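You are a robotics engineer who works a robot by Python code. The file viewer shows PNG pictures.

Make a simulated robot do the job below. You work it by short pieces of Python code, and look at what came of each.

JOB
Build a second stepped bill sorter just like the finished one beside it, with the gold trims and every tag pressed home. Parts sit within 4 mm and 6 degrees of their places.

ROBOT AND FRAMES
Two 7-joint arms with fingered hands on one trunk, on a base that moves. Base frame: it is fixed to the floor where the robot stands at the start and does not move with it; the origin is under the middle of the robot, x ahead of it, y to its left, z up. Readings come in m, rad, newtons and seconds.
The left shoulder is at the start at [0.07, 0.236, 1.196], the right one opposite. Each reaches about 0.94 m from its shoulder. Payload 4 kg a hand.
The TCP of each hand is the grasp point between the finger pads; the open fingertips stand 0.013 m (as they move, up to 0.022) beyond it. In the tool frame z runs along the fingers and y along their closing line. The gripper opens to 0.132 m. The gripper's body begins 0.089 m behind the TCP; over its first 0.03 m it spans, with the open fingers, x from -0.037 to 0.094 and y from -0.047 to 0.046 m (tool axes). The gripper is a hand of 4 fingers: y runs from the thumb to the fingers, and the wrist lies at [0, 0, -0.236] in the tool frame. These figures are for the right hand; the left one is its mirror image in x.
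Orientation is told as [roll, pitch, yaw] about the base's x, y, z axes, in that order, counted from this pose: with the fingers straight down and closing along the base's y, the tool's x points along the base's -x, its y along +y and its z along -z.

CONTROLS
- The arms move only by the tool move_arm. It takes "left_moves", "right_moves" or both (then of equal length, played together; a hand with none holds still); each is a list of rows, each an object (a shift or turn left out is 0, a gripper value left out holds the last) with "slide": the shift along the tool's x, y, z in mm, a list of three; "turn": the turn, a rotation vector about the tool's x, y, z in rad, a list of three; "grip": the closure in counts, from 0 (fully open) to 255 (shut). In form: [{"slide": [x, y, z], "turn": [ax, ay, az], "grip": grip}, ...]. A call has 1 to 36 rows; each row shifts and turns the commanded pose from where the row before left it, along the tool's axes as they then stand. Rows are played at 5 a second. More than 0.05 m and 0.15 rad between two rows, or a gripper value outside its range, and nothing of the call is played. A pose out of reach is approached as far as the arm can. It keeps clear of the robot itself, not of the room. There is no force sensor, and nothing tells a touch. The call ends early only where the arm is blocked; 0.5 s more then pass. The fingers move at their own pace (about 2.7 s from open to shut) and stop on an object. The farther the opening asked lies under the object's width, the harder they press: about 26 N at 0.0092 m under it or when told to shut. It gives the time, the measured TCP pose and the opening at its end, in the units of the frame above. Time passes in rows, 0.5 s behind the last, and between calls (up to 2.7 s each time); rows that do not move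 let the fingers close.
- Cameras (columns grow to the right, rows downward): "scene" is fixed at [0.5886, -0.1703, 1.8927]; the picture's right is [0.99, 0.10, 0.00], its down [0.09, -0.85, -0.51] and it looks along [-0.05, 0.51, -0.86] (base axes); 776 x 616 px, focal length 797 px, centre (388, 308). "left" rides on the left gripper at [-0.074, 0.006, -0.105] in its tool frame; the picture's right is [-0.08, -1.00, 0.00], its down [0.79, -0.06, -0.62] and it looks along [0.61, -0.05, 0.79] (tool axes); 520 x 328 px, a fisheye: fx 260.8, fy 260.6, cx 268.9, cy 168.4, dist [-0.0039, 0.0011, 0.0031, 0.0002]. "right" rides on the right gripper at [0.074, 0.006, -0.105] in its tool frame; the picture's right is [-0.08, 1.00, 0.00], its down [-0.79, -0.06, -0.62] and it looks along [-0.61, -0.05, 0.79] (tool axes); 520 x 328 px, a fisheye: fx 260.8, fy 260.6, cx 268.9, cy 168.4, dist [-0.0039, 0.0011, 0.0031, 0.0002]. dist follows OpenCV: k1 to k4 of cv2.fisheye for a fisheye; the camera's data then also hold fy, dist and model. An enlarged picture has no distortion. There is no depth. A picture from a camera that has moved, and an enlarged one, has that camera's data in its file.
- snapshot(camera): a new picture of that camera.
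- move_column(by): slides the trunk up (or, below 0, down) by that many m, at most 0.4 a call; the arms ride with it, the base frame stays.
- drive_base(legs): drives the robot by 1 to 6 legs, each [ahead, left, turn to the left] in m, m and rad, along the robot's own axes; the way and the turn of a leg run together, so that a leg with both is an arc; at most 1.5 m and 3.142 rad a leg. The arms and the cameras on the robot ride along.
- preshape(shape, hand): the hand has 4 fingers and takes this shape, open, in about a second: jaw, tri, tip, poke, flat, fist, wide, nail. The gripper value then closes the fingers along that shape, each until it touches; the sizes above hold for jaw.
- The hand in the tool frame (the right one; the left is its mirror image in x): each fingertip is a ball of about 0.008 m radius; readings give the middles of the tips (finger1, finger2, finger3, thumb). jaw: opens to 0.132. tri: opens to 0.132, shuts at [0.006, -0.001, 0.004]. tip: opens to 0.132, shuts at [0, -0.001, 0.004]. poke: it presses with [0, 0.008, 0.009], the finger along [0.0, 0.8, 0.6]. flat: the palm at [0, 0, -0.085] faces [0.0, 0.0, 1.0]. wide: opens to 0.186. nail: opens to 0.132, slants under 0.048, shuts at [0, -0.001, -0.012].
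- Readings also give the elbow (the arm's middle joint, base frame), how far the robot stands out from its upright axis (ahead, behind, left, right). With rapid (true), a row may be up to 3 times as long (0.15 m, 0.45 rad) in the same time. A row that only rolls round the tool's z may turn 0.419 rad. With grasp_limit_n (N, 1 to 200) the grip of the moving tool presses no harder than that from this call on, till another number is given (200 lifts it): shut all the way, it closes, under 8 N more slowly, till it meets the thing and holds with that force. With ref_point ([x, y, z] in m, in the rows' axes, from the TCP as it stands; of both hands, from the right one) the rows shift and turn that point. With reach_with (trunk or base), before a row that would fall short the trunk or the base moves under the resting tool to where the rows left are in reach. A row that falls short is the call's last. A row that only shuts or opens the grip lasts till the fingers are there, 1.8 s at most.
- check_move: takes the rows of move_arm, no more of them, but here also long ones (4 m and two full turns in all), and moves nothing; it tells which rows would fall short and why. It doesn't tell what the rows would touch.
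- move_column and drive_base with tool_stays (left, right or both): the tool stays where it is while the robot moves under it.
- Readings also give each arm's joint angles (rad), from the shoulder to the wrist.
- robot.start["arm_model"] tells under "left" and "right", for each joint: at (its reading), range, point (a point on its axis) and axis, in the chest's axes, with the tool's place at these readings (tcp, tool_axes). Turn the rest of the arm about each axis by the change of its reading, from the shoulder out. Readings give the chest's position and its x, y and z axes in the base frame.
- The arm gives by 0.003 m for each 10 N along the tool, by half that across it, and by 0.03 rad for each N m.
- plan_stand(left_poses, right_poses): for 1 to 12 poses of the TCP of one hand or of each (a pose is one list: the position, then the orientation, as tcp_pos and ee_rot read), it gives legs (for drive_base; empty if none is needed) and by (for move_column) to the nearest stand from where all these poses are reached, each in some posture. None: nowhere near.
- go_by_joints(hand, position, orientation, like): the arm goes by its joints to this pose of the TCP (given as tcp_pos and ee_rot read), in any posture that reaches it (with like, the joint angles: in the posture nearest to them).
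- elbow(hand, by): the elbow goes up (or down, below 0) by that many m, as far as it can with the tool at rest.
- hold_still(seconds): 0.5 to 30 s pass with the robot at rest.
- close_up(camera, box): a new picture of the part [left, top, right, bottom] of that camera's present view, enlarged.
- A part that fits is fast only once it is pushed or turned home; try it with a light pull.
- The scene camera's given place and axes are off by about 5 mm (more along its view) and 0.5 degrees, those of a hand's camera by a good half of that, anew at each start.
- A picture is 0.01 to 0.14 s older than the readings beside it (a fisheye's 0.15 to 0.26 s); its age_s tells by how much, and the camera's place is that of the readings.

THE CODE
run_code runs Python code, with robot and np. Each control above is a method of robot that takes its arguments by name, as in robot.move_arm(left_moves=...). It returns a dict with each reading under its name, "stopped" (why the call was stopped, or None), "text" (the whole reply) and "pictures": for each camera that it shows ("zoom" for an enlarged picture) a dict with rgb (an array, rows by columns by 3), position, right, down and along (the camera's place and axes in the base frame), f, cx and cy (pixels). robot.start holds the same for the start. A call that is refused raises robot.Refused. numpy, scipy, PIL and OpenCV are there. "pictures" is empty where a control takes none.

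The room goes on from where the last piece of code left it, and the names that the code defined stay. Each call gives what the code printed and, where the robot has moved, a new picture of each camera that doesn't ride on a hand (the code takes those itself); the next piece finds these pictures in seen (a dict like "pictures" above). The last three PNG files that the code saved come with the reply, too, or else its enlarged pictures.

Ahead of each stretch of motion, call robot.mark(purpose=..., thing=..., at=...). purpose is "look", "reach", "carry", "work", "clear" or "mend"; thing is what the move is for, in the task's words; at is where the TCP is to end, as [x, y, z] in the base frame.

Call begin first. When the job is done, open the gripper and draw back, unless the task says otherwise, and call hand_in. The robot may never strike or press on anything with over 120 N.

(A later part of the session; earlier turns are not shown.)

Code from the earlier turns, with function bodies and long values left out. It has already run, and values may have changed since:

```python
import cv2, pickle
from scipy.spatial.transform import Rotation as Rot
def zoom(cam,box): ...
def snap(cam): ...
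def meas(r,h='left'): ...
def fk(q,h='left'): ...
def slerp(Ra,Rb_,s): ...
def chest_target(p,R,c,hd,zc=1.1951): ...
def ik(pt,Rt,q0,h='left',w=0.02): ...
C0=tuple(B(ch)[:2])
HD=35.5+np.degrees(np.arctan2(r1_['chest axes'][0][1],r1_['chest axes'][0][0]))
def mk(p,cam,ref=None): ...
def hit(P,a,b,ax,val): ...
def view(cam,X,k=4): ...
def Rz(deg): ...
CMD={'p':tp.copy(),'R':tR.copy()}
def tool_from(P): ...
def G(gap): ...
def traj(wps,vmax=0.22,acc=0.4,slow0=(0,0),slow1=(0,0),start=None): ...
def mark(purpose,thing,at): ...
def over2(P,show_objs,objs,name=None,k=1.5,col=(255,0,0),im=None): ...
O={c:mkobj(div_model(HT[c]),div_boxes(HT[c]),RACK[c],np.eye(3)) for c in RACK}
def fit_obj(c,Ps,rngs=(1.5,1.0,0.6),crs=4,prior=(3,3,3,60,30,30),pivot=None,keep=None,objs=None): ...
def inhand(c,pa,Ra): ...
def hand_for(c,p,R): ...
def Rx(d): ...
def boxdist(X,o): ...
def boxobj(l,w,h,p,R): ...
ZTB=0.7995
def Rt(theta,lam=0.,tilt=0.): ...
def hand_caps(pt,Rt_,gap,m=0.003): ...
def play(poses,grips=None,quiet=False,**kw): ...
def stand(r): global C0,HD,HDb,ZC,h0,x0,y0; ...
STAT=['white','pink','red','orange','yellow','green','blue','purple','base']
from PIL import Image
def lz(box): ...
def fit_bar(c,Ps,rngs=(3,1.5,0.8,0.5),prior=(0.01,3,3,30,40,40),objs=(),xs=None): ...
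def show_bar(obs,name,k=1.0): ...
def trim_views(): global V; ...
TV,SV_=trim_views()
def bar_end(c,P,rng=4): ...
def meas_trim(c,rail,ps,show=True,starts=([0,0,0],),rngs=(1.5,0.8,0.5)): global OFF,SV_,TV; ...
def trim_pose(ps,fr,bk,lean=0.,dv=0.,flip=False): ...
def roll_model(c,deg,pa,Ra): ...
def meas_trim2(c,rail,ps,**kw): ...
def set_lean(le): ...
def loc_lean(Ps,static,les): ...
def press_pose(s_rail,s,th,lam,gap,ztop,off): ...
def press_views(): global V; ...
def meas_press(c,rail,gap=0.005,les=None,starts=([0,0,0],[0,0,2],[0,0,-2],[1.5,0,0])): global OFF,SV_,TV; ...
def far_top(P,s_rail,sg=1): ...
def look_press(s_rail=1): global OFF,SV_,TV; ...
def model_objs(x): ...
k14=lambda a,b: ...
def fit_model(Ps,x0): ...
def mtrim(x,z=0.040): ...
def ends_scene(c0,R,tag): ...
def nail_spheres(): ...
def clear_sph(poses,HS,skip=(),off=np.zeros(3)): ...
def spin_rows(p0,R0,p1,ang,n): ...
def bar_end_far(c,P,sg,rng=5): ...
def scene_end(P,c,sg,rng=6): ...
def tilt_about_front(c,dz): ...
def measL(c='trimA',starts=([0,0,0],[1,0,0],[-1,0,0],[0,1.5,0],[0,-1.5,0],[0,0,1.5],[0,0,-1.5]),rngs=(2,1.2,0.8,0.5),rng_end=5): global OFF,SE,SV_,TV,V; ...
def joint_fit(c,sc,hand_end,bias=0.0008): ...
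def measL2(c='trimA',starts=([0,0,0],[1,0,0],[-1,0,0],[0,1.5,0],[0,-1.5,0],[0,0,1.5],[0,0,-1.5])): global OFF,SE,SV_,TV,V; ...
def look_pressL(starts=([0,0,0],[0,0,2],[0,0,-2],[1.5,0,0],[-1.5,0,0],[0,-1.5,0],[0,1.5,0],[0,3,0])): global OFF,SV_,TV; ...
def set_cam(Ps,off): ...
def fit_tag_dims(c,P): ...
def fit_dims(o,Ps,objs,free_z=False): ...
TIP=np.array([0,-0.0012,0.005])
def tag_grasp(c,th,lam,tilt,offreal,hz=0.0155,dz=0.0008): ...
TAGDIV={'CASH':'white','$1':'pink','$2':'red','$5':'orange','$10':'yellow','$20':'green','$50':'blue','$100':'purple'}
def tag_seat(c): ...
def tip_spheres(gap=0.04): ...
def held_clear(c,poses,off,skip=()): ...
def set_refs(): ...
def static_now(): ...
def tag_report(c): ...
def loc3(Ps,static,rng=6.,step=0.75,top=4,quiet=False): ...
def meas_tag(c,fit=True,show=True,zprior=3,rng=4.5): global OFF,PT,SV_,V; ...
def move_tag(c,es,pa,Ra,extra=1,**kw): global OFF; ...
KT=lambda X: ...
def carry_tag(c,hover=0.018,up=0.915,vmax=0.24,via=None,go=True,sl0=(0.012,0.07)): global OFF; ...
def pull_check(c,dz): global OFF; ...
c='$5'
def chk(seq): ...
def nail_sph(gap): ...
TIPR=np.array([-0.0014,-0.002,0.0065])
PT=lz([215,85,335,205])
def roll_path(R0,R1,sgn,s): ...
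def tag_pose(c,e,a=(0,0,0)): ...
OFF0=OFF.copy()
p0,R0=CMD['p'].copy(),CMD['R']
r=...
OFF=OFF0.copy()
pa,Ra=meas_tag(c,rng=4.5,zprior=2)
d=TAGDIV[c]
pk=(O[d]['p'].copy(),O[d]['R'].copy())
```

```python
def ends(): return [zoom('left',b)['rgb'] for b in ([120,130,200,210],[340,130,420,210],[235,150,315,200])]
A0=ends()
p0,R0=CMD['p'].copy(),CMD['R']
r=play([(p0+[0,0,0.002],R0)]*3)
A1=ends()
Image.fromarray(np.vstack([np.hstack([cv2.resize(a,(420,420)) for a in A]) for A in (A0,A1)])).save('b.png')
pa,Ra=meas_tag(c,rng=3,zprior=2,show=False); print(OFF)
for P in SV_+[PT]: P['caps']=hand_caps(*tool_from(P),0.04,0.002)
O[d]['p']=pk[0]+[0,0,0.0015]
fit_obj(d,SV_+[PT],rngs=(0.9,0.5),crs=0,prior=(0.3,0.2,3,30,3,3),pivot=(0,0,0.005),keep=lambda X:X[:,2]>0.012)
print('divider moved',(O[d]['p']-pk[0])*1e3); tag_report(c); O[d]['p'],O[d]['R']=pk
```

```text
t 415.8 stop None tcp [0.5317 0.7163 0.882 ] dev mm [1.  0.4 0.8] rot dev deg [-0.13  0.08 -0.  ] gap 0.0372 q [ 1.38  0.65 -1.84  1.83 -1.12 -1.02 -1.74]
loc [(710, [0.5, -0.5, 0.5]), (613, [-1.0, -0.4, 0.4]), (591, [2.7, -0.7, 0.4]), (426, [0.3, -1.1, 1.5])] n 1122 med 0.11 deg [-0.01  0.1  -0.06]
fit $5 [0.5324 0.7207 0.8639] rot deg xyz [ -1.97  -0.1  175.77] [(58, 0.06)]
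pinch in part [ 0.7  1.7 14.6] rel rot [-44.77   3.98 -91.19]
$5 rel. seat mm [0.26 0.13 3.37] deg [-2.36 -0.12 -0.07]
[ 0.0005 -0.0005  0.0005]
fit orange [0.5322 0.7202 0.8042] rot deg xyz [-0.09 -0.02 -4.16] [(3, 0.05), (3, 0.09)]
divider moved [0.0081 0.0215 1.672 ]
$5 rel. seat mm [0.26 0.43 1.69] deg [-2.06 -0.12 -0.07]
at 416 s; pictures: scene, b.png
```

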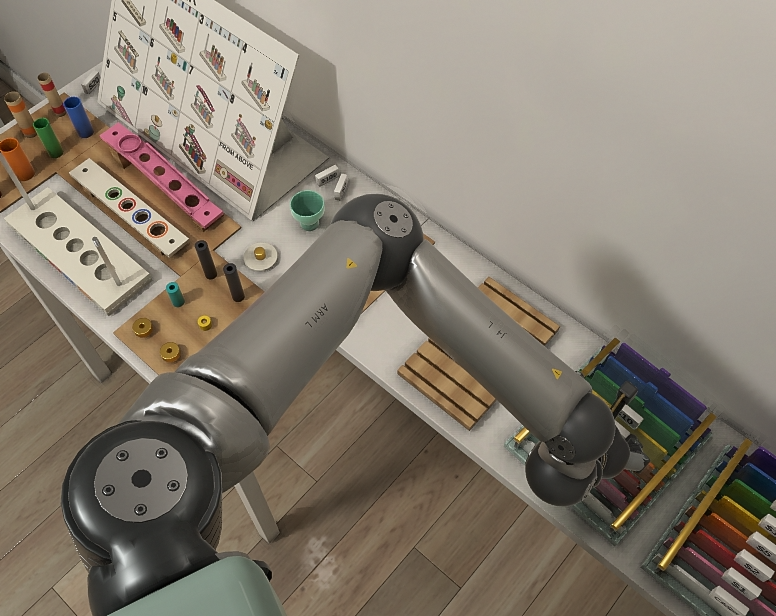

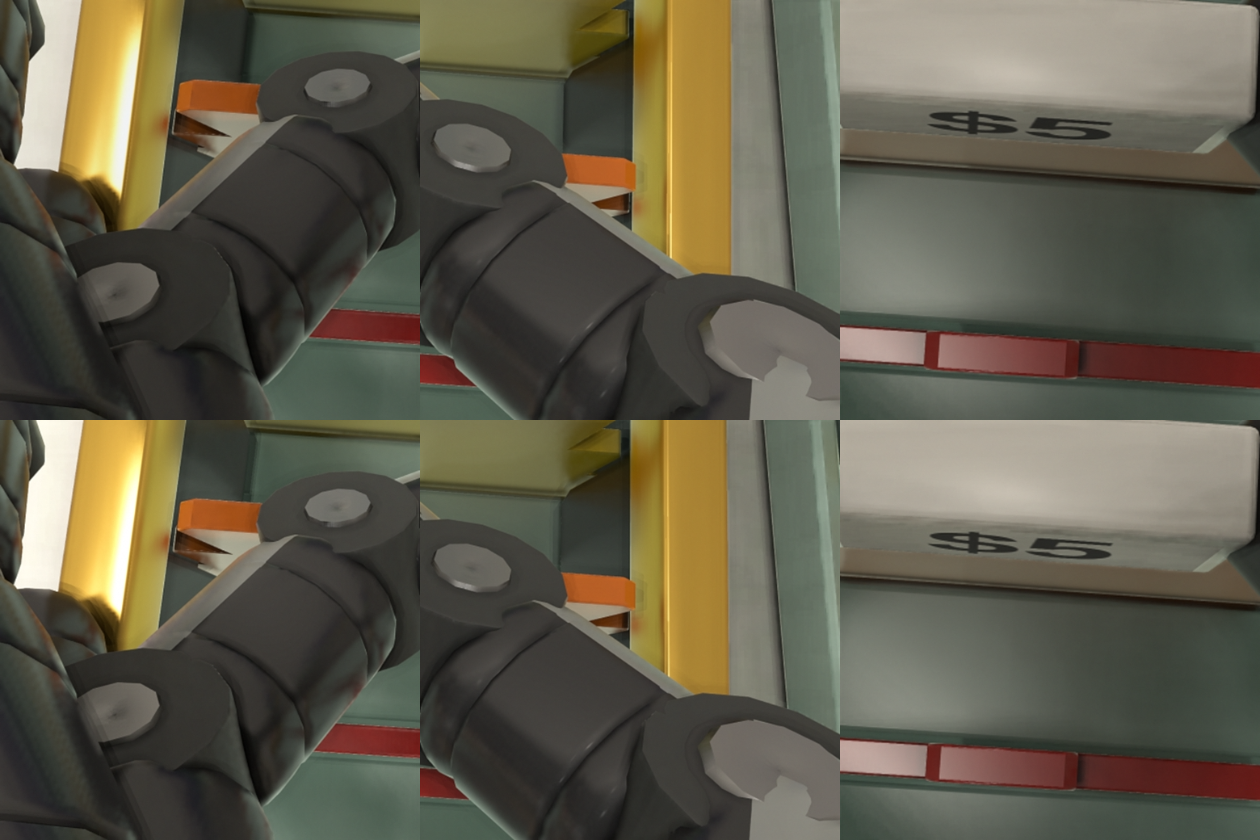

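```python
p0,R0=CMD['p'].copy(),CMD['R']
pre=[(p0+np.array([0,dv,dz])*1e-3,R0) for dv,dz in ((0,-3),(0,-5.8),(0,-5.8),(0,-5.3),(0,-4.8),(0,-4))]
pe=np.array([0.47,0.67,0.95])
poses,fr=traj([(p0+[0,-0.012,0.045],R0,0.025),(pe,Rt(110,0,25))],vmax=0.22,slow0=(0.012,0.07),start=pre[-1])
O[c]['p'],O[c]['R']=tag_seat(c); STAT.append(c)
print(clear_sph(poses,tip_spheres(0.058),off=OFF0),chk(pre+poses))
mark('clear','$5 tag',pe); g=G(0.058)
r=play(pre+poses,[None,None,g,g,g,g]+[g]*len(poses))
S3=view('scene',[-0.12,0.79,0.83],4.5); S4=view('scene',[-0.58,0.72,0.83],5)
Image.fromarray(S3['rgb']).save('a.png'); Image.fromarray(S4['rgb']).save('b.png')
```

```text
{'red': 11.2, 'trimA': 7.5, '$5': 6.8} every row is in reach
t 420.3 stop None tcp [0.4712 0.6691 0.9523] dev mm [ 1.2 -0.9  2.3] rot dev deg [-0.23  0.08 -0.11] gap 0.0577 q [ 1.76  0.65 -1.98  1.93 -1.43 -0.35 -1.13]
at 420 s; pictures: scene, a.png, b.png
```

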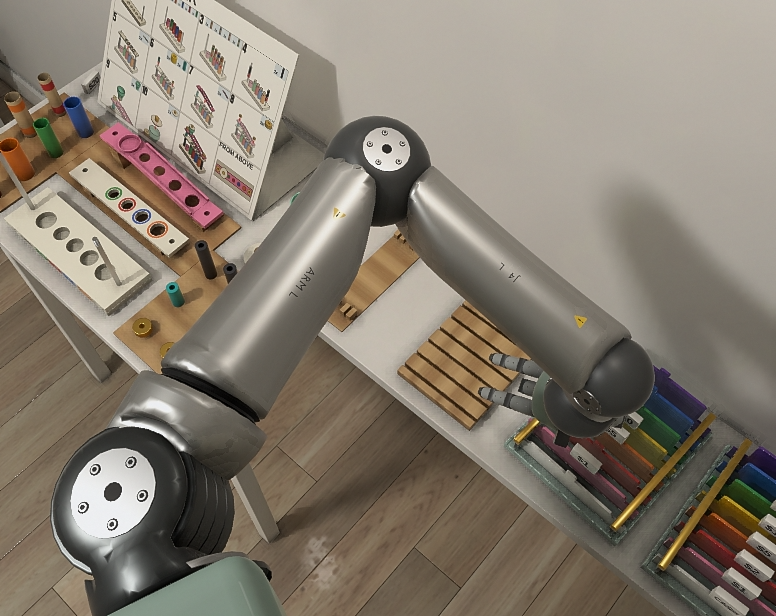

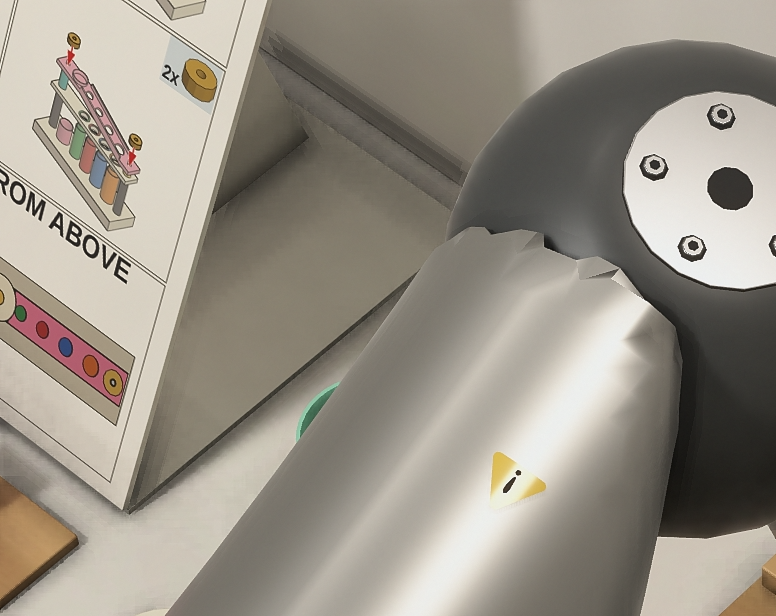

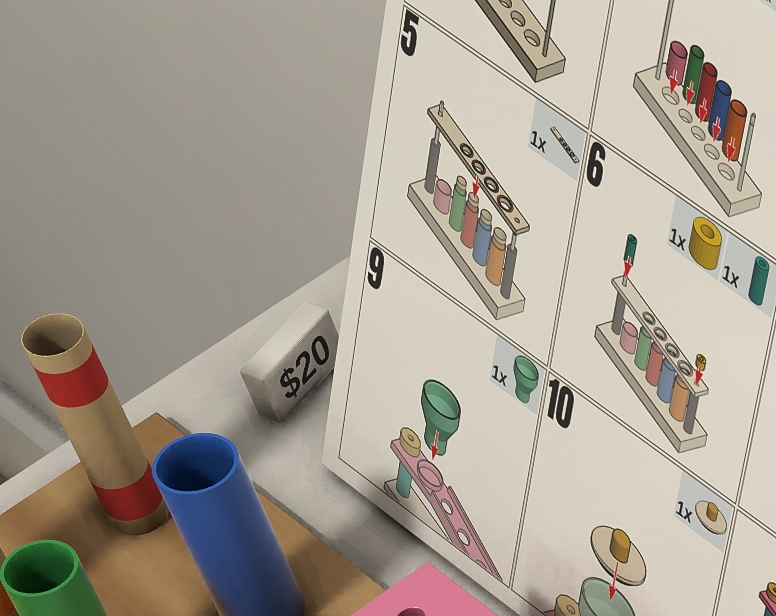

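```python
S0=mk(snap('scene'),'scene')
b0=hit(S3,128,511,2,ZTB); print('bottom right',b0)
print('edge',hit(S3,270,0,0,b0[0]),'top right',hit(S0,298,55,0,b0[0]))
print('plate',hit(S3,420,272,2,ZTB+0.001),hit(S3,310,138,2,ZTB+0.001),hit(S3,215,212,2,ZTB+0.001))
bl=hit(S4,323,465,2,ZTB); print('bottom left',bl,hit(S4,390,0,0,bl[0]))
print('$20',hit(S4,277,421,2,ZTB),hit(S4,255,410,2,ZTB),hit(S4,267,388,2,ZTB+0.022),hit(S4,243,368,2,ZTB+0.022),hit(S4,328,308,2,ZTB+0.022),hit(S4,307,302,2,ZTB+0.022))
print('table edge',hit(S4,348,258,2,ZTB),hit(S4,0,485,2,ZTB))
print('tubes',hit(S4,140,520,2,ZTB+0.004),hit(S4,52,335,1,hit(S4,140,520,2,ZTB+0.004)[1]))
```

```text
bottom right [-0.1441  0.6689  0.7995]
edge [-0.1441  0.7748  0.9874] top right [-0.1441  0.8158  1.0631]
plate [-0.1428  0.8272  0.8005] [-0.2261  0.8485  0.8005] [-0.2266  0.7951  0.8005]
bottom left [-0.5661  0.6661  0.7995] [-0.5661  0.7568  0.9557]
$20 [-0.5977  0.6688  0.7995] [-0.6087  0.6669  0.7995] [-0.5908  0.6677  0.8215] [-0.606   0.6682  0.8215] [-0.6077  0.7094  0.8215] [-0.6163  0.7061  0.8215]
table edge [-0.6485  0.7422  0.7995] [-0.6489  0.579   0.7995]
tubes [-0.5904  0.6016  0.8035] [-0.5875  0.6016  0.8958]
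at 420 s; pictures: none, as the robot has not moved
```

```python
O['sheet']=boxobj(0.422,0.005,0.302,np.array([-0.355,0.671,ZTB]),Rx(-29.1))
O['sheetfoot']=boxobj(0.422,0.185,0.002,np.array([-0.355,0.763,ZTB]),np.eye(3))
O['sheetprop']=boxobj(0.26,0.09,0.12,np.array([-0.355,0.805,ZTB]),np.eye(3))
print(O['sheet']['p']+O['sheet']['R']@[0.211,0,0.302])
def hs2(gap,shut=False):
    S=tip_spheres(gap); n=36
    idle=[S[n+0:n+18],S[n+36:n+54]] if shut else [S[n+18:n+36],S[n+54:n+72]]
    return np.vstack([S[:n]]+idle+[S[n+72:],[[0,0,-.275,.05]]])
def mincl(p,R,HS,names,skip=()):
    X=HS[:,:3]@R.T+p; d={'wall':(0.874-X[:,1]-HS[:,3]).min()}
    for k in names:
        if k not in skip: d[k]=(boxdist(X,O[k])-HS[:,3]).min()
    return d
NM=['sheet','sheetfoot','funnel','$2','$100','holder','shelf']
import itertools
def search(c,skip,ths,lams,tilts,offs,hz=0.0155,gap=0.024):
    res=[]; HS=hs2(gap)
    yaw=np.degrees(np.arctan2(O[c]['R'][1,0],O[c]['R'][0,0]))
    for dth,lam,ti,of in itertools.product(ths,lams,tilts,offs):
        R=Rt(yaw+dth,lam,ti); pin=O[c]['p']+O[c]['R']@[of,0,hz]; d=mincl(pin-R@TIP,R,HS,NM,[c]+skip)
        d['shelf']+=0.006; d['sheetfoot']+=0.006
        res.append((min(d.values()),yaw+dth,lam,ti,of,{k:round(v*1e3) for k,v in d.items() if v<0.02}))
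    res.sort(key=lambda a:-a[0]); return res
for c_,sk in (('$2',[]),('$100',['$2']),('$100',[]),('$2',['$100'])):
    print(c_,sk)
    for x in search(c_,sk,(170,180,190,0),(-10,-5,0,5,10,15),(-30,-20,-10,-5,0,20,30),(-0.013,-0.007,0))[:5]: print('  ',round(x[0]*1e3,1),*x[1:])
```

```text
[-0.144   0.8179  1.0634]
$2 []
   9.3 115.42325065381718 -10 20 -0.013 {'wall': 13, 'sheet': 17, 'funnel': 12, '$100': 9, 'shelf': 10}
   7.2 285.42325065381715 10 -10 -0.013 {'wall': 11, '$100': 7, 'holder': 13, 'shelf': 7}
   7.2 115.42325065381718 -5 20 -0.013 {'wall': 18, 'sheet': 19, 'funnel': 10, '$100': 7, 'shelf': 12}
   6.8 285.42325065381715 10 -5 -0.013 {'wall': 11, '$100': 7, 'holder': 14, 'shelf': 9}
   6.7 295.42325065381715 -5 -30 -0.013 {'wall': 11, 'funnel': 8, '$100': 7, 'holder': 20, 'shelf': 12}
$100 ['$2']
   9.8 256.3965177167426 10 0 -0.007 {'wall': 11, 'sheetfoot': 20, 'funnel': 10, 'shelf': 10}
   9.8 266.3965177167426 10 0 -0.013 {'wall': 11, 'sheetfoot': 18, 'funnel': 19, 'shelf': 10}
   9.7 266.3965177167426 5 -5 0 {'wall': 10, 'sheet': 10, 'sheetfoot': 19, 'shelf': 12}
   9.3 256.3965177167426 10 -5 0 {'wall': 15, 'funnel': 13, 'shelf': 9}
   9.3 266.3965177167426 10 -5 0 {'wall': 10, 'shelf': 9}
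$100 []
   -2.5 76.3965177167426 -10 20 -0.013 {'wall': 18, 'sheet': 0, 'sheetfoot': 18, 'funnel': 10, '$2': -2, 'shelf': 10}
   -3.4 76.3965177167426 -5 20 -0.007 {'wall': 10, 'sheet': -3, 'sheetfoot': 17, 'funnel': 16, '$2': -3, 'shelf': 12}
   -3.7 256.3965177167426 5 -10 -0.013 {'sheet': -1, 'sheetfoot': 17, 'funnel': -3, '$2': -4, 'shelf': 12}
   -3.9 246.3965177167426 5 0 -0.007 {'wall': 12, 'sheet': -2, 'sheetfoot': 19, 'funnel': -4, '$2': -4, 'shelf': 12}
   -4.1 256.3965177167426 5 -5 -0.013 {'sheet': 2, 'sheetfoot': 17, 'funnel': 1, '$2': -4, 'shelf': 12}
$2 ['$100']
   13.5 285.42325065381715 0 -10 -0.013 {'wall': 15, 'holder': 20, 'shelf': 13}
   13.4 285.42325065381715 0 -20 -0.013 {'wall': 18, 'funnel': 20, 'holder': 17, 'shelf': 13}
   13.1 285.42325065381715 0 -5 -0.013 {'wall': 13, 'shelf': 13}
   12.9 285.42325065381715 0 -20 -0.007 {'wall': 13, 'funnel': 18, 'holder': 20, 'shelf': 13}
   12.7 115.42325065381718 0 20 -0.007 {'wall': 17, 'sheetfoot': 19, 'funnel': 13, 'shelf': 13}
at 420 s; pictures: none, as the robot has not moved
```

```python
def gp(c,th,lam,ti,of,hz=0.0155):
    R=Rt(th,lam,ti); return O[c]['p']+O[c]['R']@[of,0,hz]-R@TIP,R
def sp(c,th,lam,ti,dz=0):
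    R=Rt(th,lam,ti); return tag_seat(c)[0]+[0,0,0.0155+dz]-R@TIP,R
TP={'$2':gp('$2',287,4,-15,-0.012),'$100':gp('$100',261,8,-5,-0.003),'rack':(np.array([0.28,0.70,0.833]),Rt(225,0,0)),'red':sp('$2',266,-2,0),'purple':sp('$100',266,0,-15,0.04),'purple0':sp('$100',266,0,-15,-0.008)}
def up_margin(p,R,c,hd,zc):
    pt_,Rt_=chest_target(p,R,c,hd,zc); best=(-1,None)
    for q0 in ([1.5,1.2,-2.1,1.3,-1.1,0.1,0.6],[1.6,0.5,-2.0,1.1,-1.2,0.2,1.0],[1.0,1.5,-1.5,1.0,-1.0,0.2,0.3]):
        q,e,m,pts=ik(pt_,Rt_,np.array(q0))
        if e<0.002 and Rot.from_matrix(fk(q)[1]@Rt_.T).magnitude()<0.01 and m>best[0]: best=(round(float(m),2),round(float(q[3]),2))
    return best
for cu,cv,hd in ((0.508,0.062,68.5),(0.45,0.17,68.5),(0.42,0.17,68.5),(0.42,0.2,68.5),(0.44,0.2,80),(0.46,0.22,80),(0.40,0.17,60)):
    print(cu,cv,hd,{k:up_margin(*v,(cu,cv),hd,1.29) for k,v in TP.items()})
```

```text
0.508 0.062 68.5 {'$2': (0.33, 0.37), '$100': (-1, None), 'rack': (0.31, 1.46), 'red': (0.34, 1.39), 'purple': (0.32, 1.0), 'purple0': (0.34, 0.92)}
0.45 0.17 68.5 {'$2': (0.58, 1.33), '$100': (0.43, 0.95), 'rack': (0.29, 1.9), 'red': (0.36, 1.7), 'purple': (0.33, 1.44), 'purple0': (0.34, 1.37)}
0.42 0.17 68.5 {'$2': (0.55, 1.4), '$100': (0.42, 1.06), 'rack': (0.3, 1.89), 'red': (0.37, 1.62), 'purple': (0.32, 1.35), 'purple0': (0.33, 1.28)}
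0.42 0.2 68.5 {'$2': (0.62, 1.53), '$100': (0.44, 1.22), 'rack': (0.3, 1.99), 'red': (0.37, 1.72), 'purple': (0.33, 1.48), 'purple0': (0.33, 1.41)}
0.44 0.2 80 {'$2': (0.47, 1.35), '$100': (0.38, 1.01), 'rack': (0.33, 1.85), 'red': (0.37, 1.57), 'purple': (0.33, 1.28), 'purple0': (0.33, 1.21)}
0.46 0.22 80 {'$2': (0.49, 1.39), '$100': (0.39, 1.05), 'rack': (0.32, 1.93), 'red': (0.38, 1.69), 'purple': (0.34, 1.43), 'purple0': (0.34, 1.37)}
0.4 0.17 60 {'$2': (0.83, 1.53), '$100': (0.57, 1.23), 'rack': (0.28, 1.98), 'red': (0.35, 1.72), 'purple': (0.31, 1.47), 'purple0': (0.32, 1.41)}
at 420 s; pictures: none, as the robot has not moved
```

```python
def leg_to(cu,cv,hd):
    d=np.array([cu-C0[0],cv-C0[1]]); a=np.radians(HD)
    return [float(d@[np.cos(a),np.sin(a)]),float(d@[-np.sin(a),np.cos(a)]),float(np.radians(hd-HD))]
def drive(legs,**kw):
    c0,hd0=np.array(C0),HD
    r=robot.drive_base(legs=legs,**kw); print('stopped',r['stopped']); stand(r)
    if not kw.get('tool_stays'):
        Rr=Rz(HD-hd0); CMD['p']=np.r_[C0,0]+Rr@(CMD['p']-np.r_[c0,0]); CMD['R']=Rr@CMD['R']
    p,R=meas(r); print('tcp',p,'dev',np.round((p-CMD['p'])*1e3,1),np.round(np.degrees(Rot.from_matrix(R@CMD['R'].T).as_rotvec()),2)); CMD['last']=r
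    return r
c='$2'; pg,Rg=TP['$2']
mark('reach','$2 tag',pg)
r=drive([leg_to(0.44,0.17,HD)])
ph=pg+[0,0,0.03]-0.008*np.r_[Rg[:2,2],0]/np.linalg.norm(Rg[:2,2])*0
off=np.array([0.001,0.001,0.002]); ph=ph-off
wps=[(np.array([0.22,0.75,0.95]),Rt(190,0,0),0.08),(np.array([ph[0]+0.05,ph[1]-0.015,0.92]),Rt(280,3,-13),0.04),(ph+[0.003,-0.002,0.03],Rg,0.015),(ph,Rg)]
poses,fr=traj(wps,vmax=0.24,slow1=(0.02,0.08))
print(len(poses),clear_sph(poses,hs2(0.04),off=off),chk(poses+[(pg,Rg)]))
```

```text
stopped None
stand [0.44  0.172] 68.4 1.2888
tcp [0.4029 0.7784 0.9513] dev [-0.3 -1.9  1.3] [-0.2  -0.02 -0.11]
27 {'wall': 10.9} every row is in reach
at 422 s; pictures: scene
```

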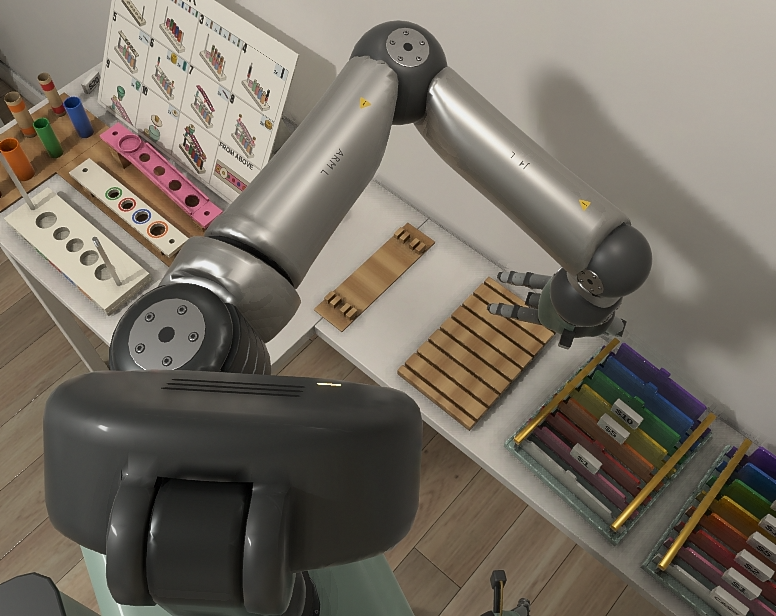

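```python
g=G(0.028)
r=play(poses+[poses[-1]]*2,[g]*(len(poses)+2)); print(r['left_fingertips'],r['left_elbow'])
V=snap('left'); PT=lz([200,60,380,220]); pa,Ra=set_cam([PT],off); PT['caps']=hand_caps(*tool_from(PT),0.028,0.002)
Image.fromarray(np.hstack([cv2.resize(V['rgb'],None,fx=1.5,fy=1.5)[:490],over2(PT,[O['$2'],O['$100']],O.values(),k=490/PT['rgb'].shape[0])[:490]])).save('a.png')
```

```text
t 428.0 stop None tcp [-0.0687  0.8     0.8491] dev mm [-0.  -3.9  1.4] rot dev deg [-0.2   0.12 -0.14] gap 0.0277 q [ 1.69  1.56 -2.13  1.44 -0.95 -0.14  0.56]
[[-0.0225, 0.1036, -0.013], [-0.0005, 0.0218, 0.006], [0.0225, 0.0979, -0.008], [-0.0004, -0.0232, 0.0035]] [0.228, 0.4254, 1.2753]
at 428 s; pictures: scene, a.png
```

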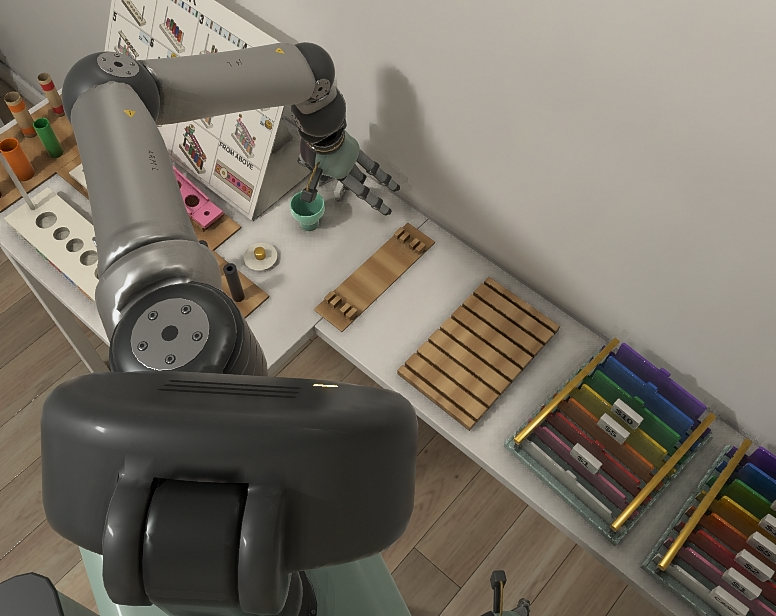

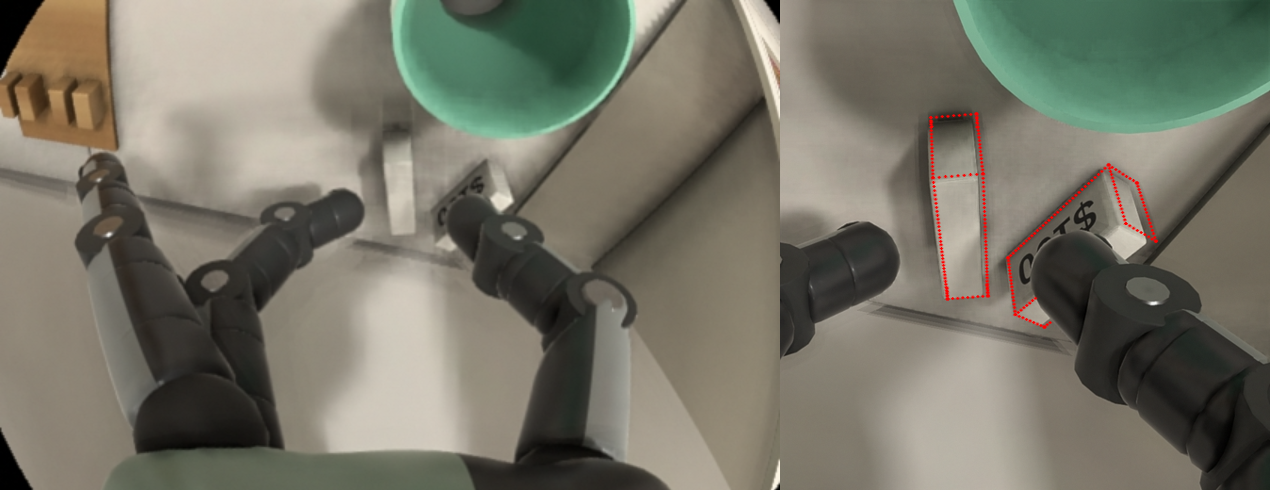

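```python
PT=lz([240,70,360,190]); pa,Ra=set_cam([PT],off); PT['caps']=hand_caps(*tool_from(PT),0.028,0.003)
for k in ('$2','$100'): fit_obj(k,[PT],crs=3,rngs=(1.2,0.7,0.4),prior=(4,4,1.5,2,2,60),pivot=(0,0,0.011))
over2(PT,[O['$2'],O['$100']],O.values(),'a.png',k=1.3)
for of in (-0.008,-0.011,-0.013):
  for th in (287,291,295):
    R=Rt(th,4,-15); pin=O['$2']['p']+O['$2']['R']@[of,0,0.0155]
    print(of,th,{k:round(v*1e3,1) for k,v in mincl(pin-R@TIP,R,hs2(0.026),NM).items() if v<0.015})
```

```text
fit $2 [-0.0747  0.8194  0.7971] rot deg xyz [  0.    -0.   115.04] [(64, 0.04)]
fit $100 [-0.1106  0.8224  0.7969] rot deg xyz [-0.   -0.   77.38] [(34, 0.14)]
-0.008 287 {'wall': np.float64(4.3), '$2': np.float64(5.5), '$100': np.float64(2.4), 'shelf': np.float64(3.6)}
-0.008 291 {'wall': np.float64(-2.1), '$2': np.float64(5.6), '$100': np.float64(3.5), 'shelf': np.float64(3.6)}
-0.008 295 {'wall': np.float64(-8.3), '$2': np.float64(5.6), '$100': np.float64(4.8), 'shelf': np.float64(3.6)}
-0.011 287 {'wall': np.float64(7.0), '$2': np.float64(5.5), '$100': np.float64(3.9), 'shelf': np.float64(3.6)}
-0.011 291 {'wall': np.float64(0.6), '$2': np.float64(5.6), '$100': np.float64(5.2), 'shelf': np.float64(3.6)}
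-0.011 295 {'wall': np.float64(-5.5), '$2': np.float64(5.6), '$100': np.float64(6.8), 'shelf': np.float64(3.6)}
-0.013 287 {'wall': np.float64(8.8), '$2': np.float64(5.5), '$100': np.float64(5.1), 'shelf': np.float64(3.6)}
-0.013 291 {'wall': np.float64(2.4), '$2': np.float64(5.6), '$100': np.float64(6.6), 'shelf': np.float64(3.6)}
-0.013 295 {'wall': np.float64(-3.7), '$2': np.float64(5.6), '$100': np.float64(8.3), 'shelf': np.float64(3.6)}
at 428 s; pictures: a.png
```

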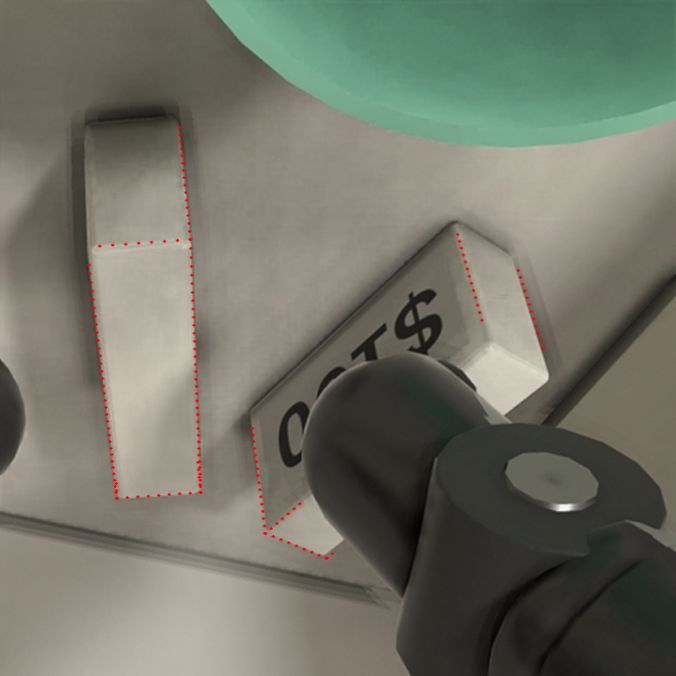

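```python
Rg=Rt(288,4,-15); pin=O[c]['p']+O[c]['R']@[-0.012,0,0.016]
pact=pin-Rg@TIPR; pg=pact-off
eff=off+Rg@(TIPR-TIP)
poses,fr=traj([(pg+[0.0005,-0.002,0.015],Rg,0.006),(pg,Rg)],vmax=0.07)
print(clear_sph(poses,hs2(0.026),off=eff))
g=G(0.024)
mark('reach','$2 tag',pg)
r=play(poses+[poses[-1]]*2,[g]*(len(poses)+2)); print(r['left_fingertips'])
V=snap('left'); PT=lz([210,80,350,220]); pa,Ra=set_cam([PT],off); PT['caps']=hand_caps(*tool_from(PT),0.024,0.002)
fit_obj(c,[PT],crs=2.5,rngs=(1.2,0.7,0.4),prior=(3,3,2,2,2,30),pivot=(0,0,0.011))
print('real pinch in tag',O[c]['R'].T@(pa+Ra@TIPR-O[c]['p'])*1e3)
over2(PT,[O[c]],O.values(),'a.png',k=1.3);
```

```text
{'wall': 6.3, '$100': 5.1, '$2': 5.6, 'shelf': 4.1}
t 429.4 stop None tcp [-0.0689  0.8057  0.8192] dev mm [-0.6 -2.4  1.6] rot dev deg [-0.37  0.07 -0.17] gap 0.0243 q [ 1.61  1.5  -2.17  1.39 -0.84 -0.11  0.61]
[[-0.0222, 0.1007, -0.0114], [-0.0002, 0.0199, 0.0045], [0.0229, 0.101, -0.0113], [0.0008, -0.0205, 0.0033]]
fit $2 [-0.0738  0.8192  0.7956] rot deg xyz [ -0.    -0.   115.26] [(59, 0.04)]
real pinch in tag [-11.8888   0.7275  16.9707]
at 429 s; pictures: scene, a.png
```

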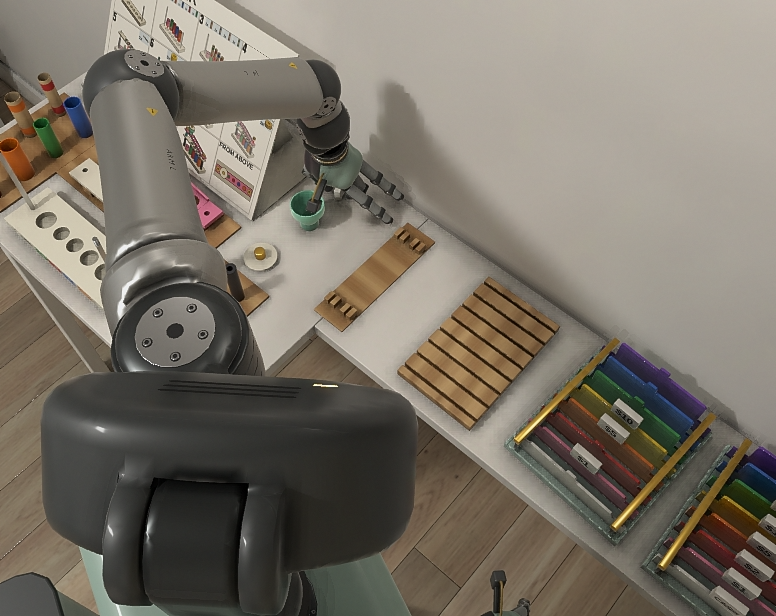

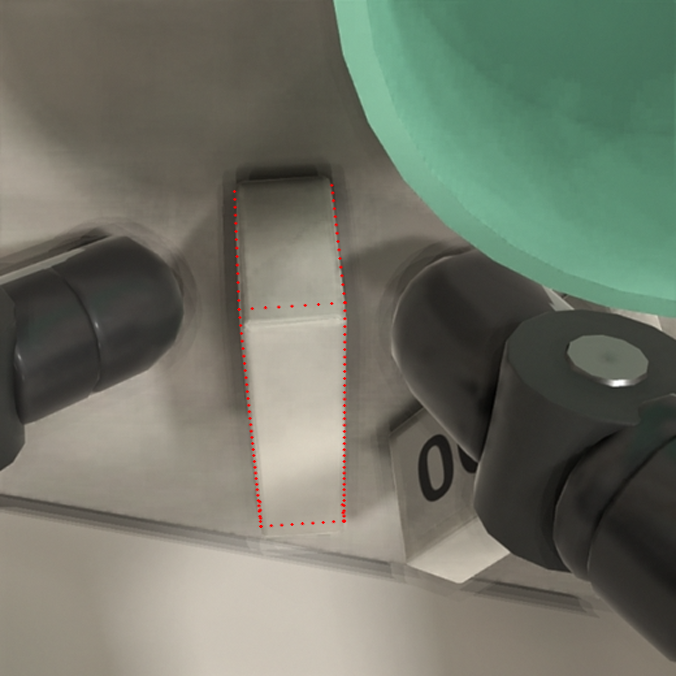

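```python
p0=CMD['p'].copy(); g=G(0.005)
r=play([(p0,Rg)]*3,[g]*3,grasp_limit_n=15); print(r['left_fingertips'])
mark('carry','$2 tag',[0.28,0.70,0.835])
r=play([(p0+[0,-0.0005,0.005],Rg),(p0+[0.001,-0.002,0.014],Rg),(p0+[0.002,-0.004,0.026],Rg),(p0+[0.002,-0.004,0.026],Rg)],[g]*4); print(r['left_fingertips'])
V=snap('left'); PT=lz([210,80,350,220]); pa,Ra=set_cam([PT],off); PT['caps']=hand_caps(*tool_from(PT),0.008,0.001)
O[c]['p']=O[c]['p']+[0.002,-0.004+0.001,0.026+0.0015]
over2(PT,[O[c]],O.values(),'a.png',k=1.3);
```

```text
t 431.3 stop None tcp [-0.0689  0.8057  0.8192] dev mm [-0.6 -2.4  1.6] rot dev deg [-0.37  0.07 -0.17] gap 0.0082 q [ 1.61  1.5  -2.17  1.39 -0.84 -0.11  0.61]
[[-0.0232, 0.0857, 0.0004], [0.0, 0.0097, 0.0041], [0.0235, 0.0852, 0.0005], [0.0002, -0.0129, 0.0029]]
t 432.3 stop None tcp [-0.0661  0.8009  0.8443] dev mm [ 0.2 -3.1  0.7] rot dev deg [-0.17  0.01 -0.31] gap 0.0082 q [ 1.66  1.56 -2.11  1.44 -0.94 -0.15  0.59]
[[-0.0229, 0.079, 0.0027], [0.0, 0.0097, 0.0041], [0.023, 0.0839, 0.0016], [0.0002, -0.0129, 0.0029]]
at 432 s; pictures: scene, a.png
```

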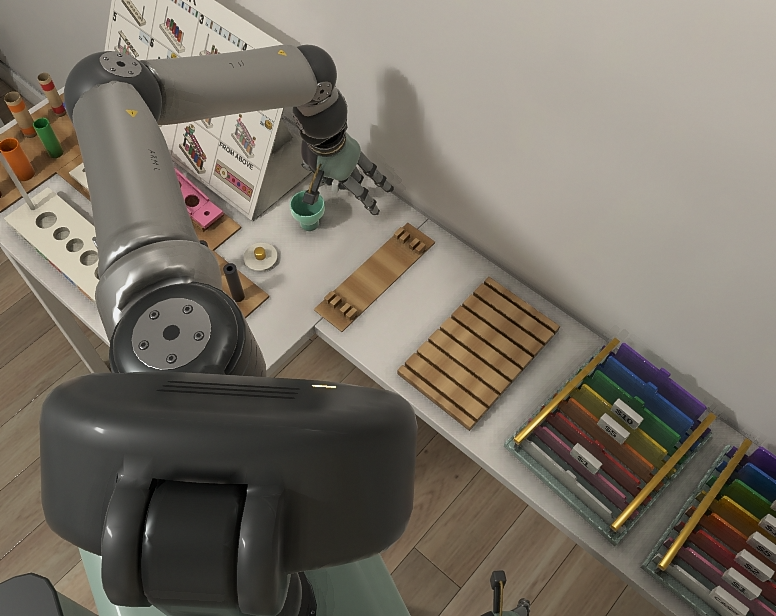

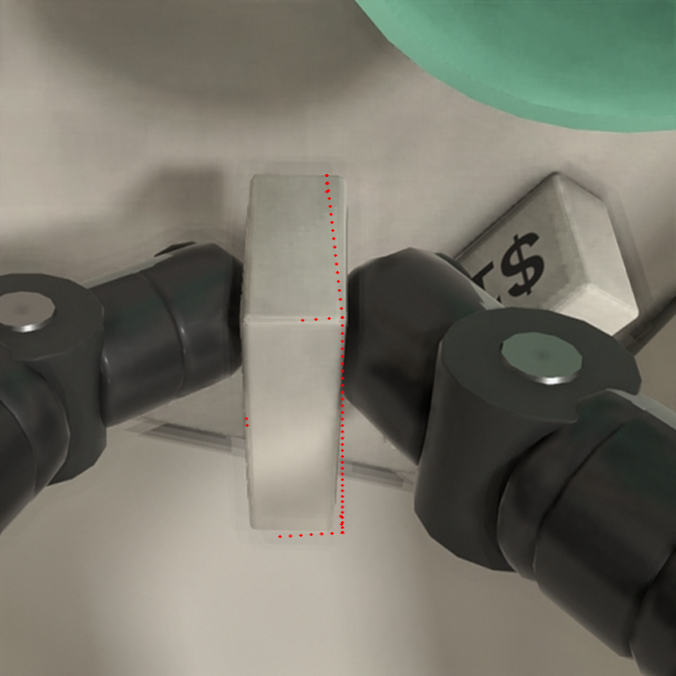

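```python
PT['caps']=[]
KT2=lambda X:(np.abs(X[:,0]+0.012)>0.007)|(X[:,2]>0.0215)
O[c]['R']=Rz(-3)@O[c]['R']
fit_obj(c,[PT],crs=2.5,rngs=(1.5,1.0,0.6,0.4),prior=(3,3,1.5,60,30,60),pivot=(-0.012,0,0.016),keep=KT2); inhand(c,pa,Ra)
print('real pinch in tag',O[c]['R'].T@(pa+Ra@TIPR-O[c]['p'])*1e3)
over2(PT,[O[c]],O.values(),'a.png',k=1.0)
RK=np.array([0.285,0.70,0.8125]); pS,RS=hand_for(c,RK,Rz(135)); print(pS,RS)
pS=pS-np.array([0.001,-0.001,0.0045])
p0,R0=CMD['p'].copy(),CMD['R']
poses,fr=traj([(p0+[0.03,-0.01,0.04],R0,0.03),(pS+[-0.03,0.01,0.045],RS,0.03),(pS+[0,0,0.006],RS)],vmax=0.24,slow1=(0.012,0.06))
print(len(poses),clear_sph(poses,hs2(0.01,True),skip=[c],off=off),held_clear(c,poses,off),chk(poses))
```

```text
fit $2 [-0.0726  0.8173  0.8213] rot deg xyz [  1.12  -0.09 112.21] [(74, 0.15)]
pinch in part [-13.2  -1.3  19.7] rel rot [-13.06  -7.37   4.97]
real pinch in tag [-13.964    0.5291  17.5094]
[0.2964 0.6911 0.8365] [[-0.6314  0.7475 -0.2063]
 [ 0.7325  0.6624  0.1574]
 [ 0.2544 -0.0517 -0.9657]]
12 {'bars': 7.9, 'shelf': 7.9} {'bars': 4.0, 'shelf': 4.0} every row is in reach
at 432 s; pictures: scene, a.png
```

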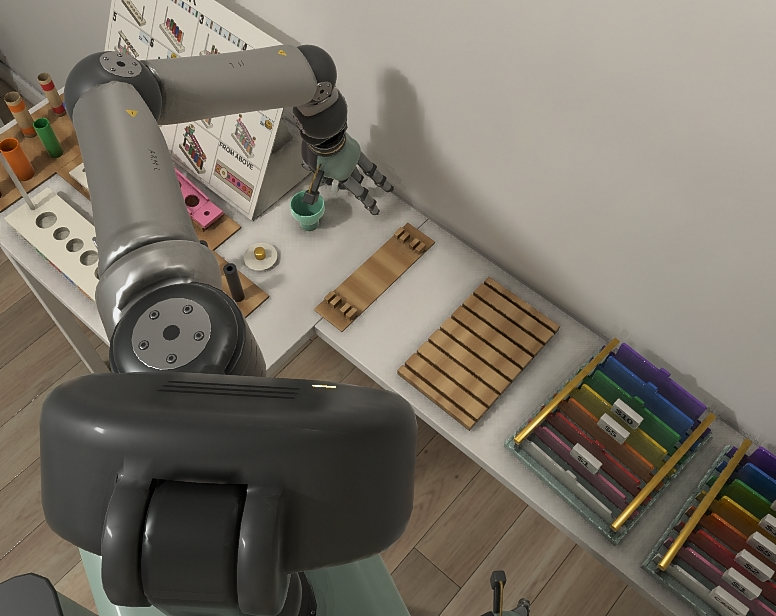

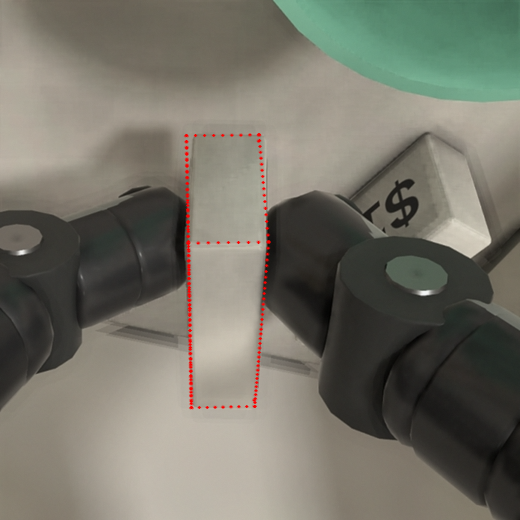

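```python
RS=Rt(311,0.5,-15); pS=np.array([0.2954,0.692,0.830])
poses,fr=traj([(p0+[0.03,-0.01,0.04],R0,0.03),(pS+[-0.03,0.01,0.045],RS,0.03),(pS+[0,0,0.003],RS)],vmax=0.24,slow1=(0.012,0.05))
r=play(poses+[poses[-1]]*1)
V=snap('left'); PT=lz([190,60,370,240]); S2=view('scene',RK,6)
Image.fromarray(np.hstack([cv2.resize(PT['rgb'],(616,616))[:, :560],S2['rgb'][:,50:750]])).save('a.png')
```

```text
t 435.4 stop None tcp [0.2945 0.6894 0.8356] dev mm [-0.9 -2.6  2.6] rot dev deg [-0.38 -0.24 -0.11] gap 0.0083 q [ 1.54  0.91 -2.06  2.05 -1.28 -0.44  2.23]
at 435 s; pictures: scene, a.png
```

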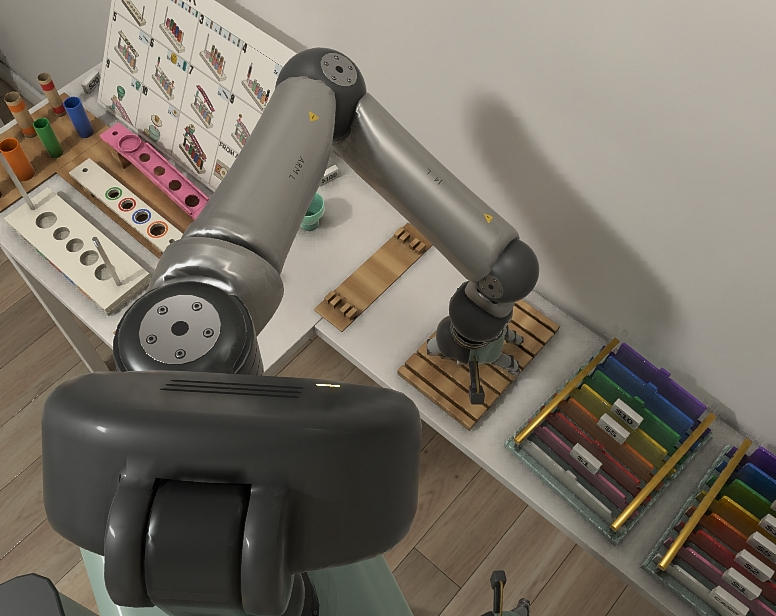

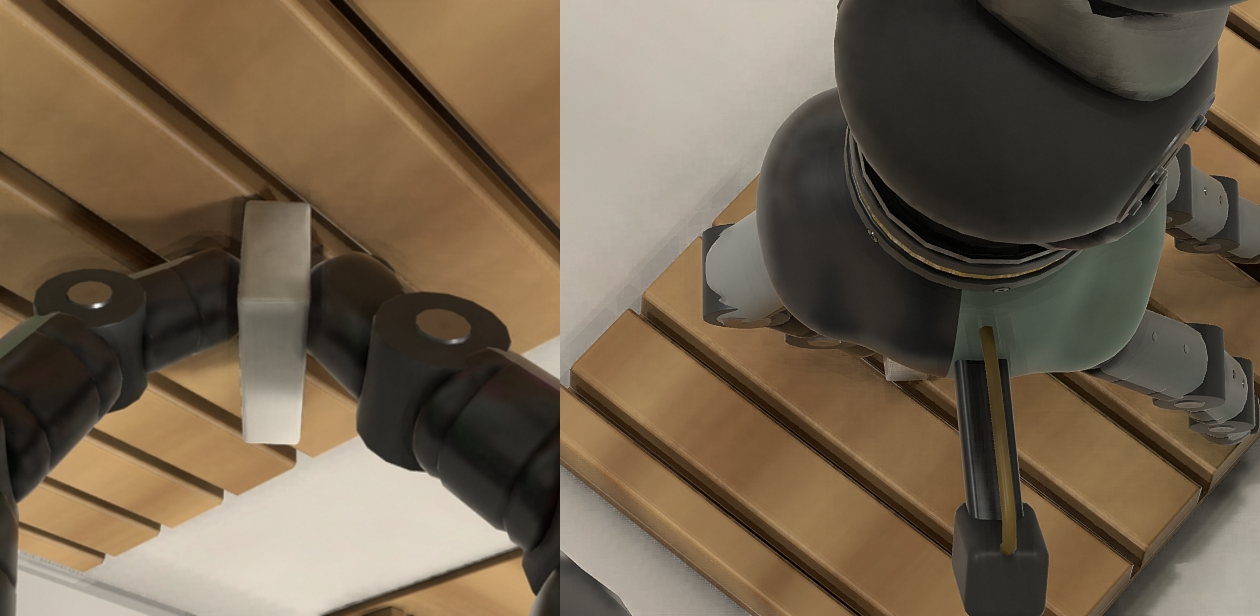

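```python
p1=CMD['p']+[0,0,-0.003]; g=G(0.056)
r=play([(p1,RS)]*2+[(p1,RS)]*2,[None,None,G(0.022),G(0.03)])
V=snap('left'); PT=lz([210,80,350,220]); off=np.array([0.001,-0.001,0.003]); pa,Ra=set_cam([PT],off); PT['caps']=[]
O[c]['p']=pa+Ra@O[c]['hp']; O[c]['R']=Rz(np.degrees(np.arctan2(*(Ra@O[c]['hR'])[[1,0],0])))
fit_obj(c,[PT],crs=2.5,rngs=(1.5,1.0,0.6,0.4),prior=(3,3,1.5,2,2,60),pivot=(0,0,0.011),keep=KT2)
over2(PT,[O[c]],O.values(),'a.png',k=1.0);
```

```text
t 437.6 stop None tcp [0.2957 0.6894 0.8329] dev mm [ 0.3 -2.6  2.9] rot dev deg [-0.47 -0.31 -0.11] gap 0.0313 q [ 1.54  0.91 -2.06  2.04 -1.28 -0.44  2.22]
fit $2 [0.2874 0.6987 0.8098] rot deg xyz [ -0.  -0. 133.] [(69, 0.15)]
at 438 s; pictures: scene, a.png
```

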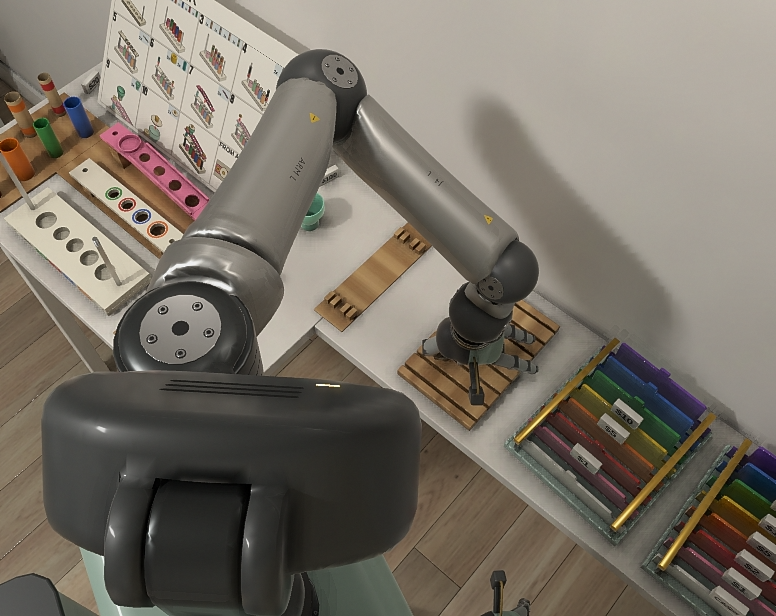

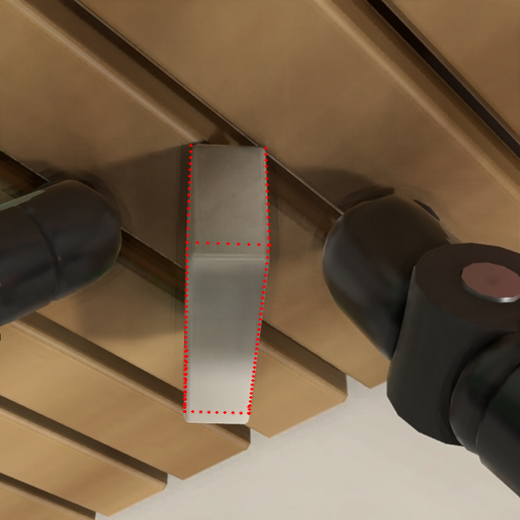

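```python
def arc_regrasp(c,Rg,hz=0.0155,up=0.004,gap=0.06):
    pin=O[c]['p']+O[c]['R']@[0,0,hz]; pg=pin-Rg@TIPR-off
    p0,R0=CMD['p'].copy(),CMD['R']; pin0=p0+off+R0@TIPR
    ang=Rot.from_matrix(R0.T@Rg).magnitude(); n=int(np.ceil(ang/0.14))+1
    out=[]
    for s in np.linspace(0,1,n+1)[1:]:
        e=np.interp(s,[0,2/n,1],[0,1/(n-1),1]); R=slerp(R0,Rg,e); t=min(1,s*n/3)
        q=pin0+(pin-pin0)*t+[0,0,up*np.sin(np.pi*s)]
        out.append((q-R@TIPR-off,R))
    return out,pg
O[c]['p']=O[c]['p']+[-0.001,0.001,0.0005]
Rg=Rt(223,-1.5,0)
poses,pg=arc_regrasp(c,Rg)
print(len(poses),clear_sph(poses[2:],hs2(0.058),off=off+[0,0,-0.002]),chk(poses))
mark('reach','$2 tag',pg); g=G(0.058)
r=play(poses+[poses[-1]]*2,[g]*(len(poses)+2))
V=snap('left'); PT=lz([215,85,335,205]); pa,Ra=set_cam([PT],off); PT['caps']=[]
fit_obj(c,[PT],crs=4,rngs=(1.2,0.7,0.4),prior=(3,3,3,3,3,30),pivot=(0,0,0.015))
def rp(c):
    e=O[c]['R'].T@(pa+Ra@TIPR-O[c]['p'])*1e3; print('real pinch in tag',np.round(e,1)); return e
rp(c); over2(PT,[O[c]],O.values(),'a.png',k=1.2);
```

```text
13 {'bars': 4.3, '$2': 4.8, 'shelf': 4.3} every row is in reach
t 440.7 stop None tcp [0.2883 0.6984 0.8331] dev mm [ 0.6 -1.8  3.8] rot dev deg [-0.44 -0.18  0.21] gap 0.0576 q [ 1.64  1.04 -2.15  1.92 -1.05 -0.11  0.38]
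fit $2 [0.2864 0.6999 0.8129] rot deg xyz [ -0.02  -0.   132.71] [(90, 0.05)]
real pinch in tag [-0.7  0.3 12.7]
at 441 s; pictures: scene, a.png
```

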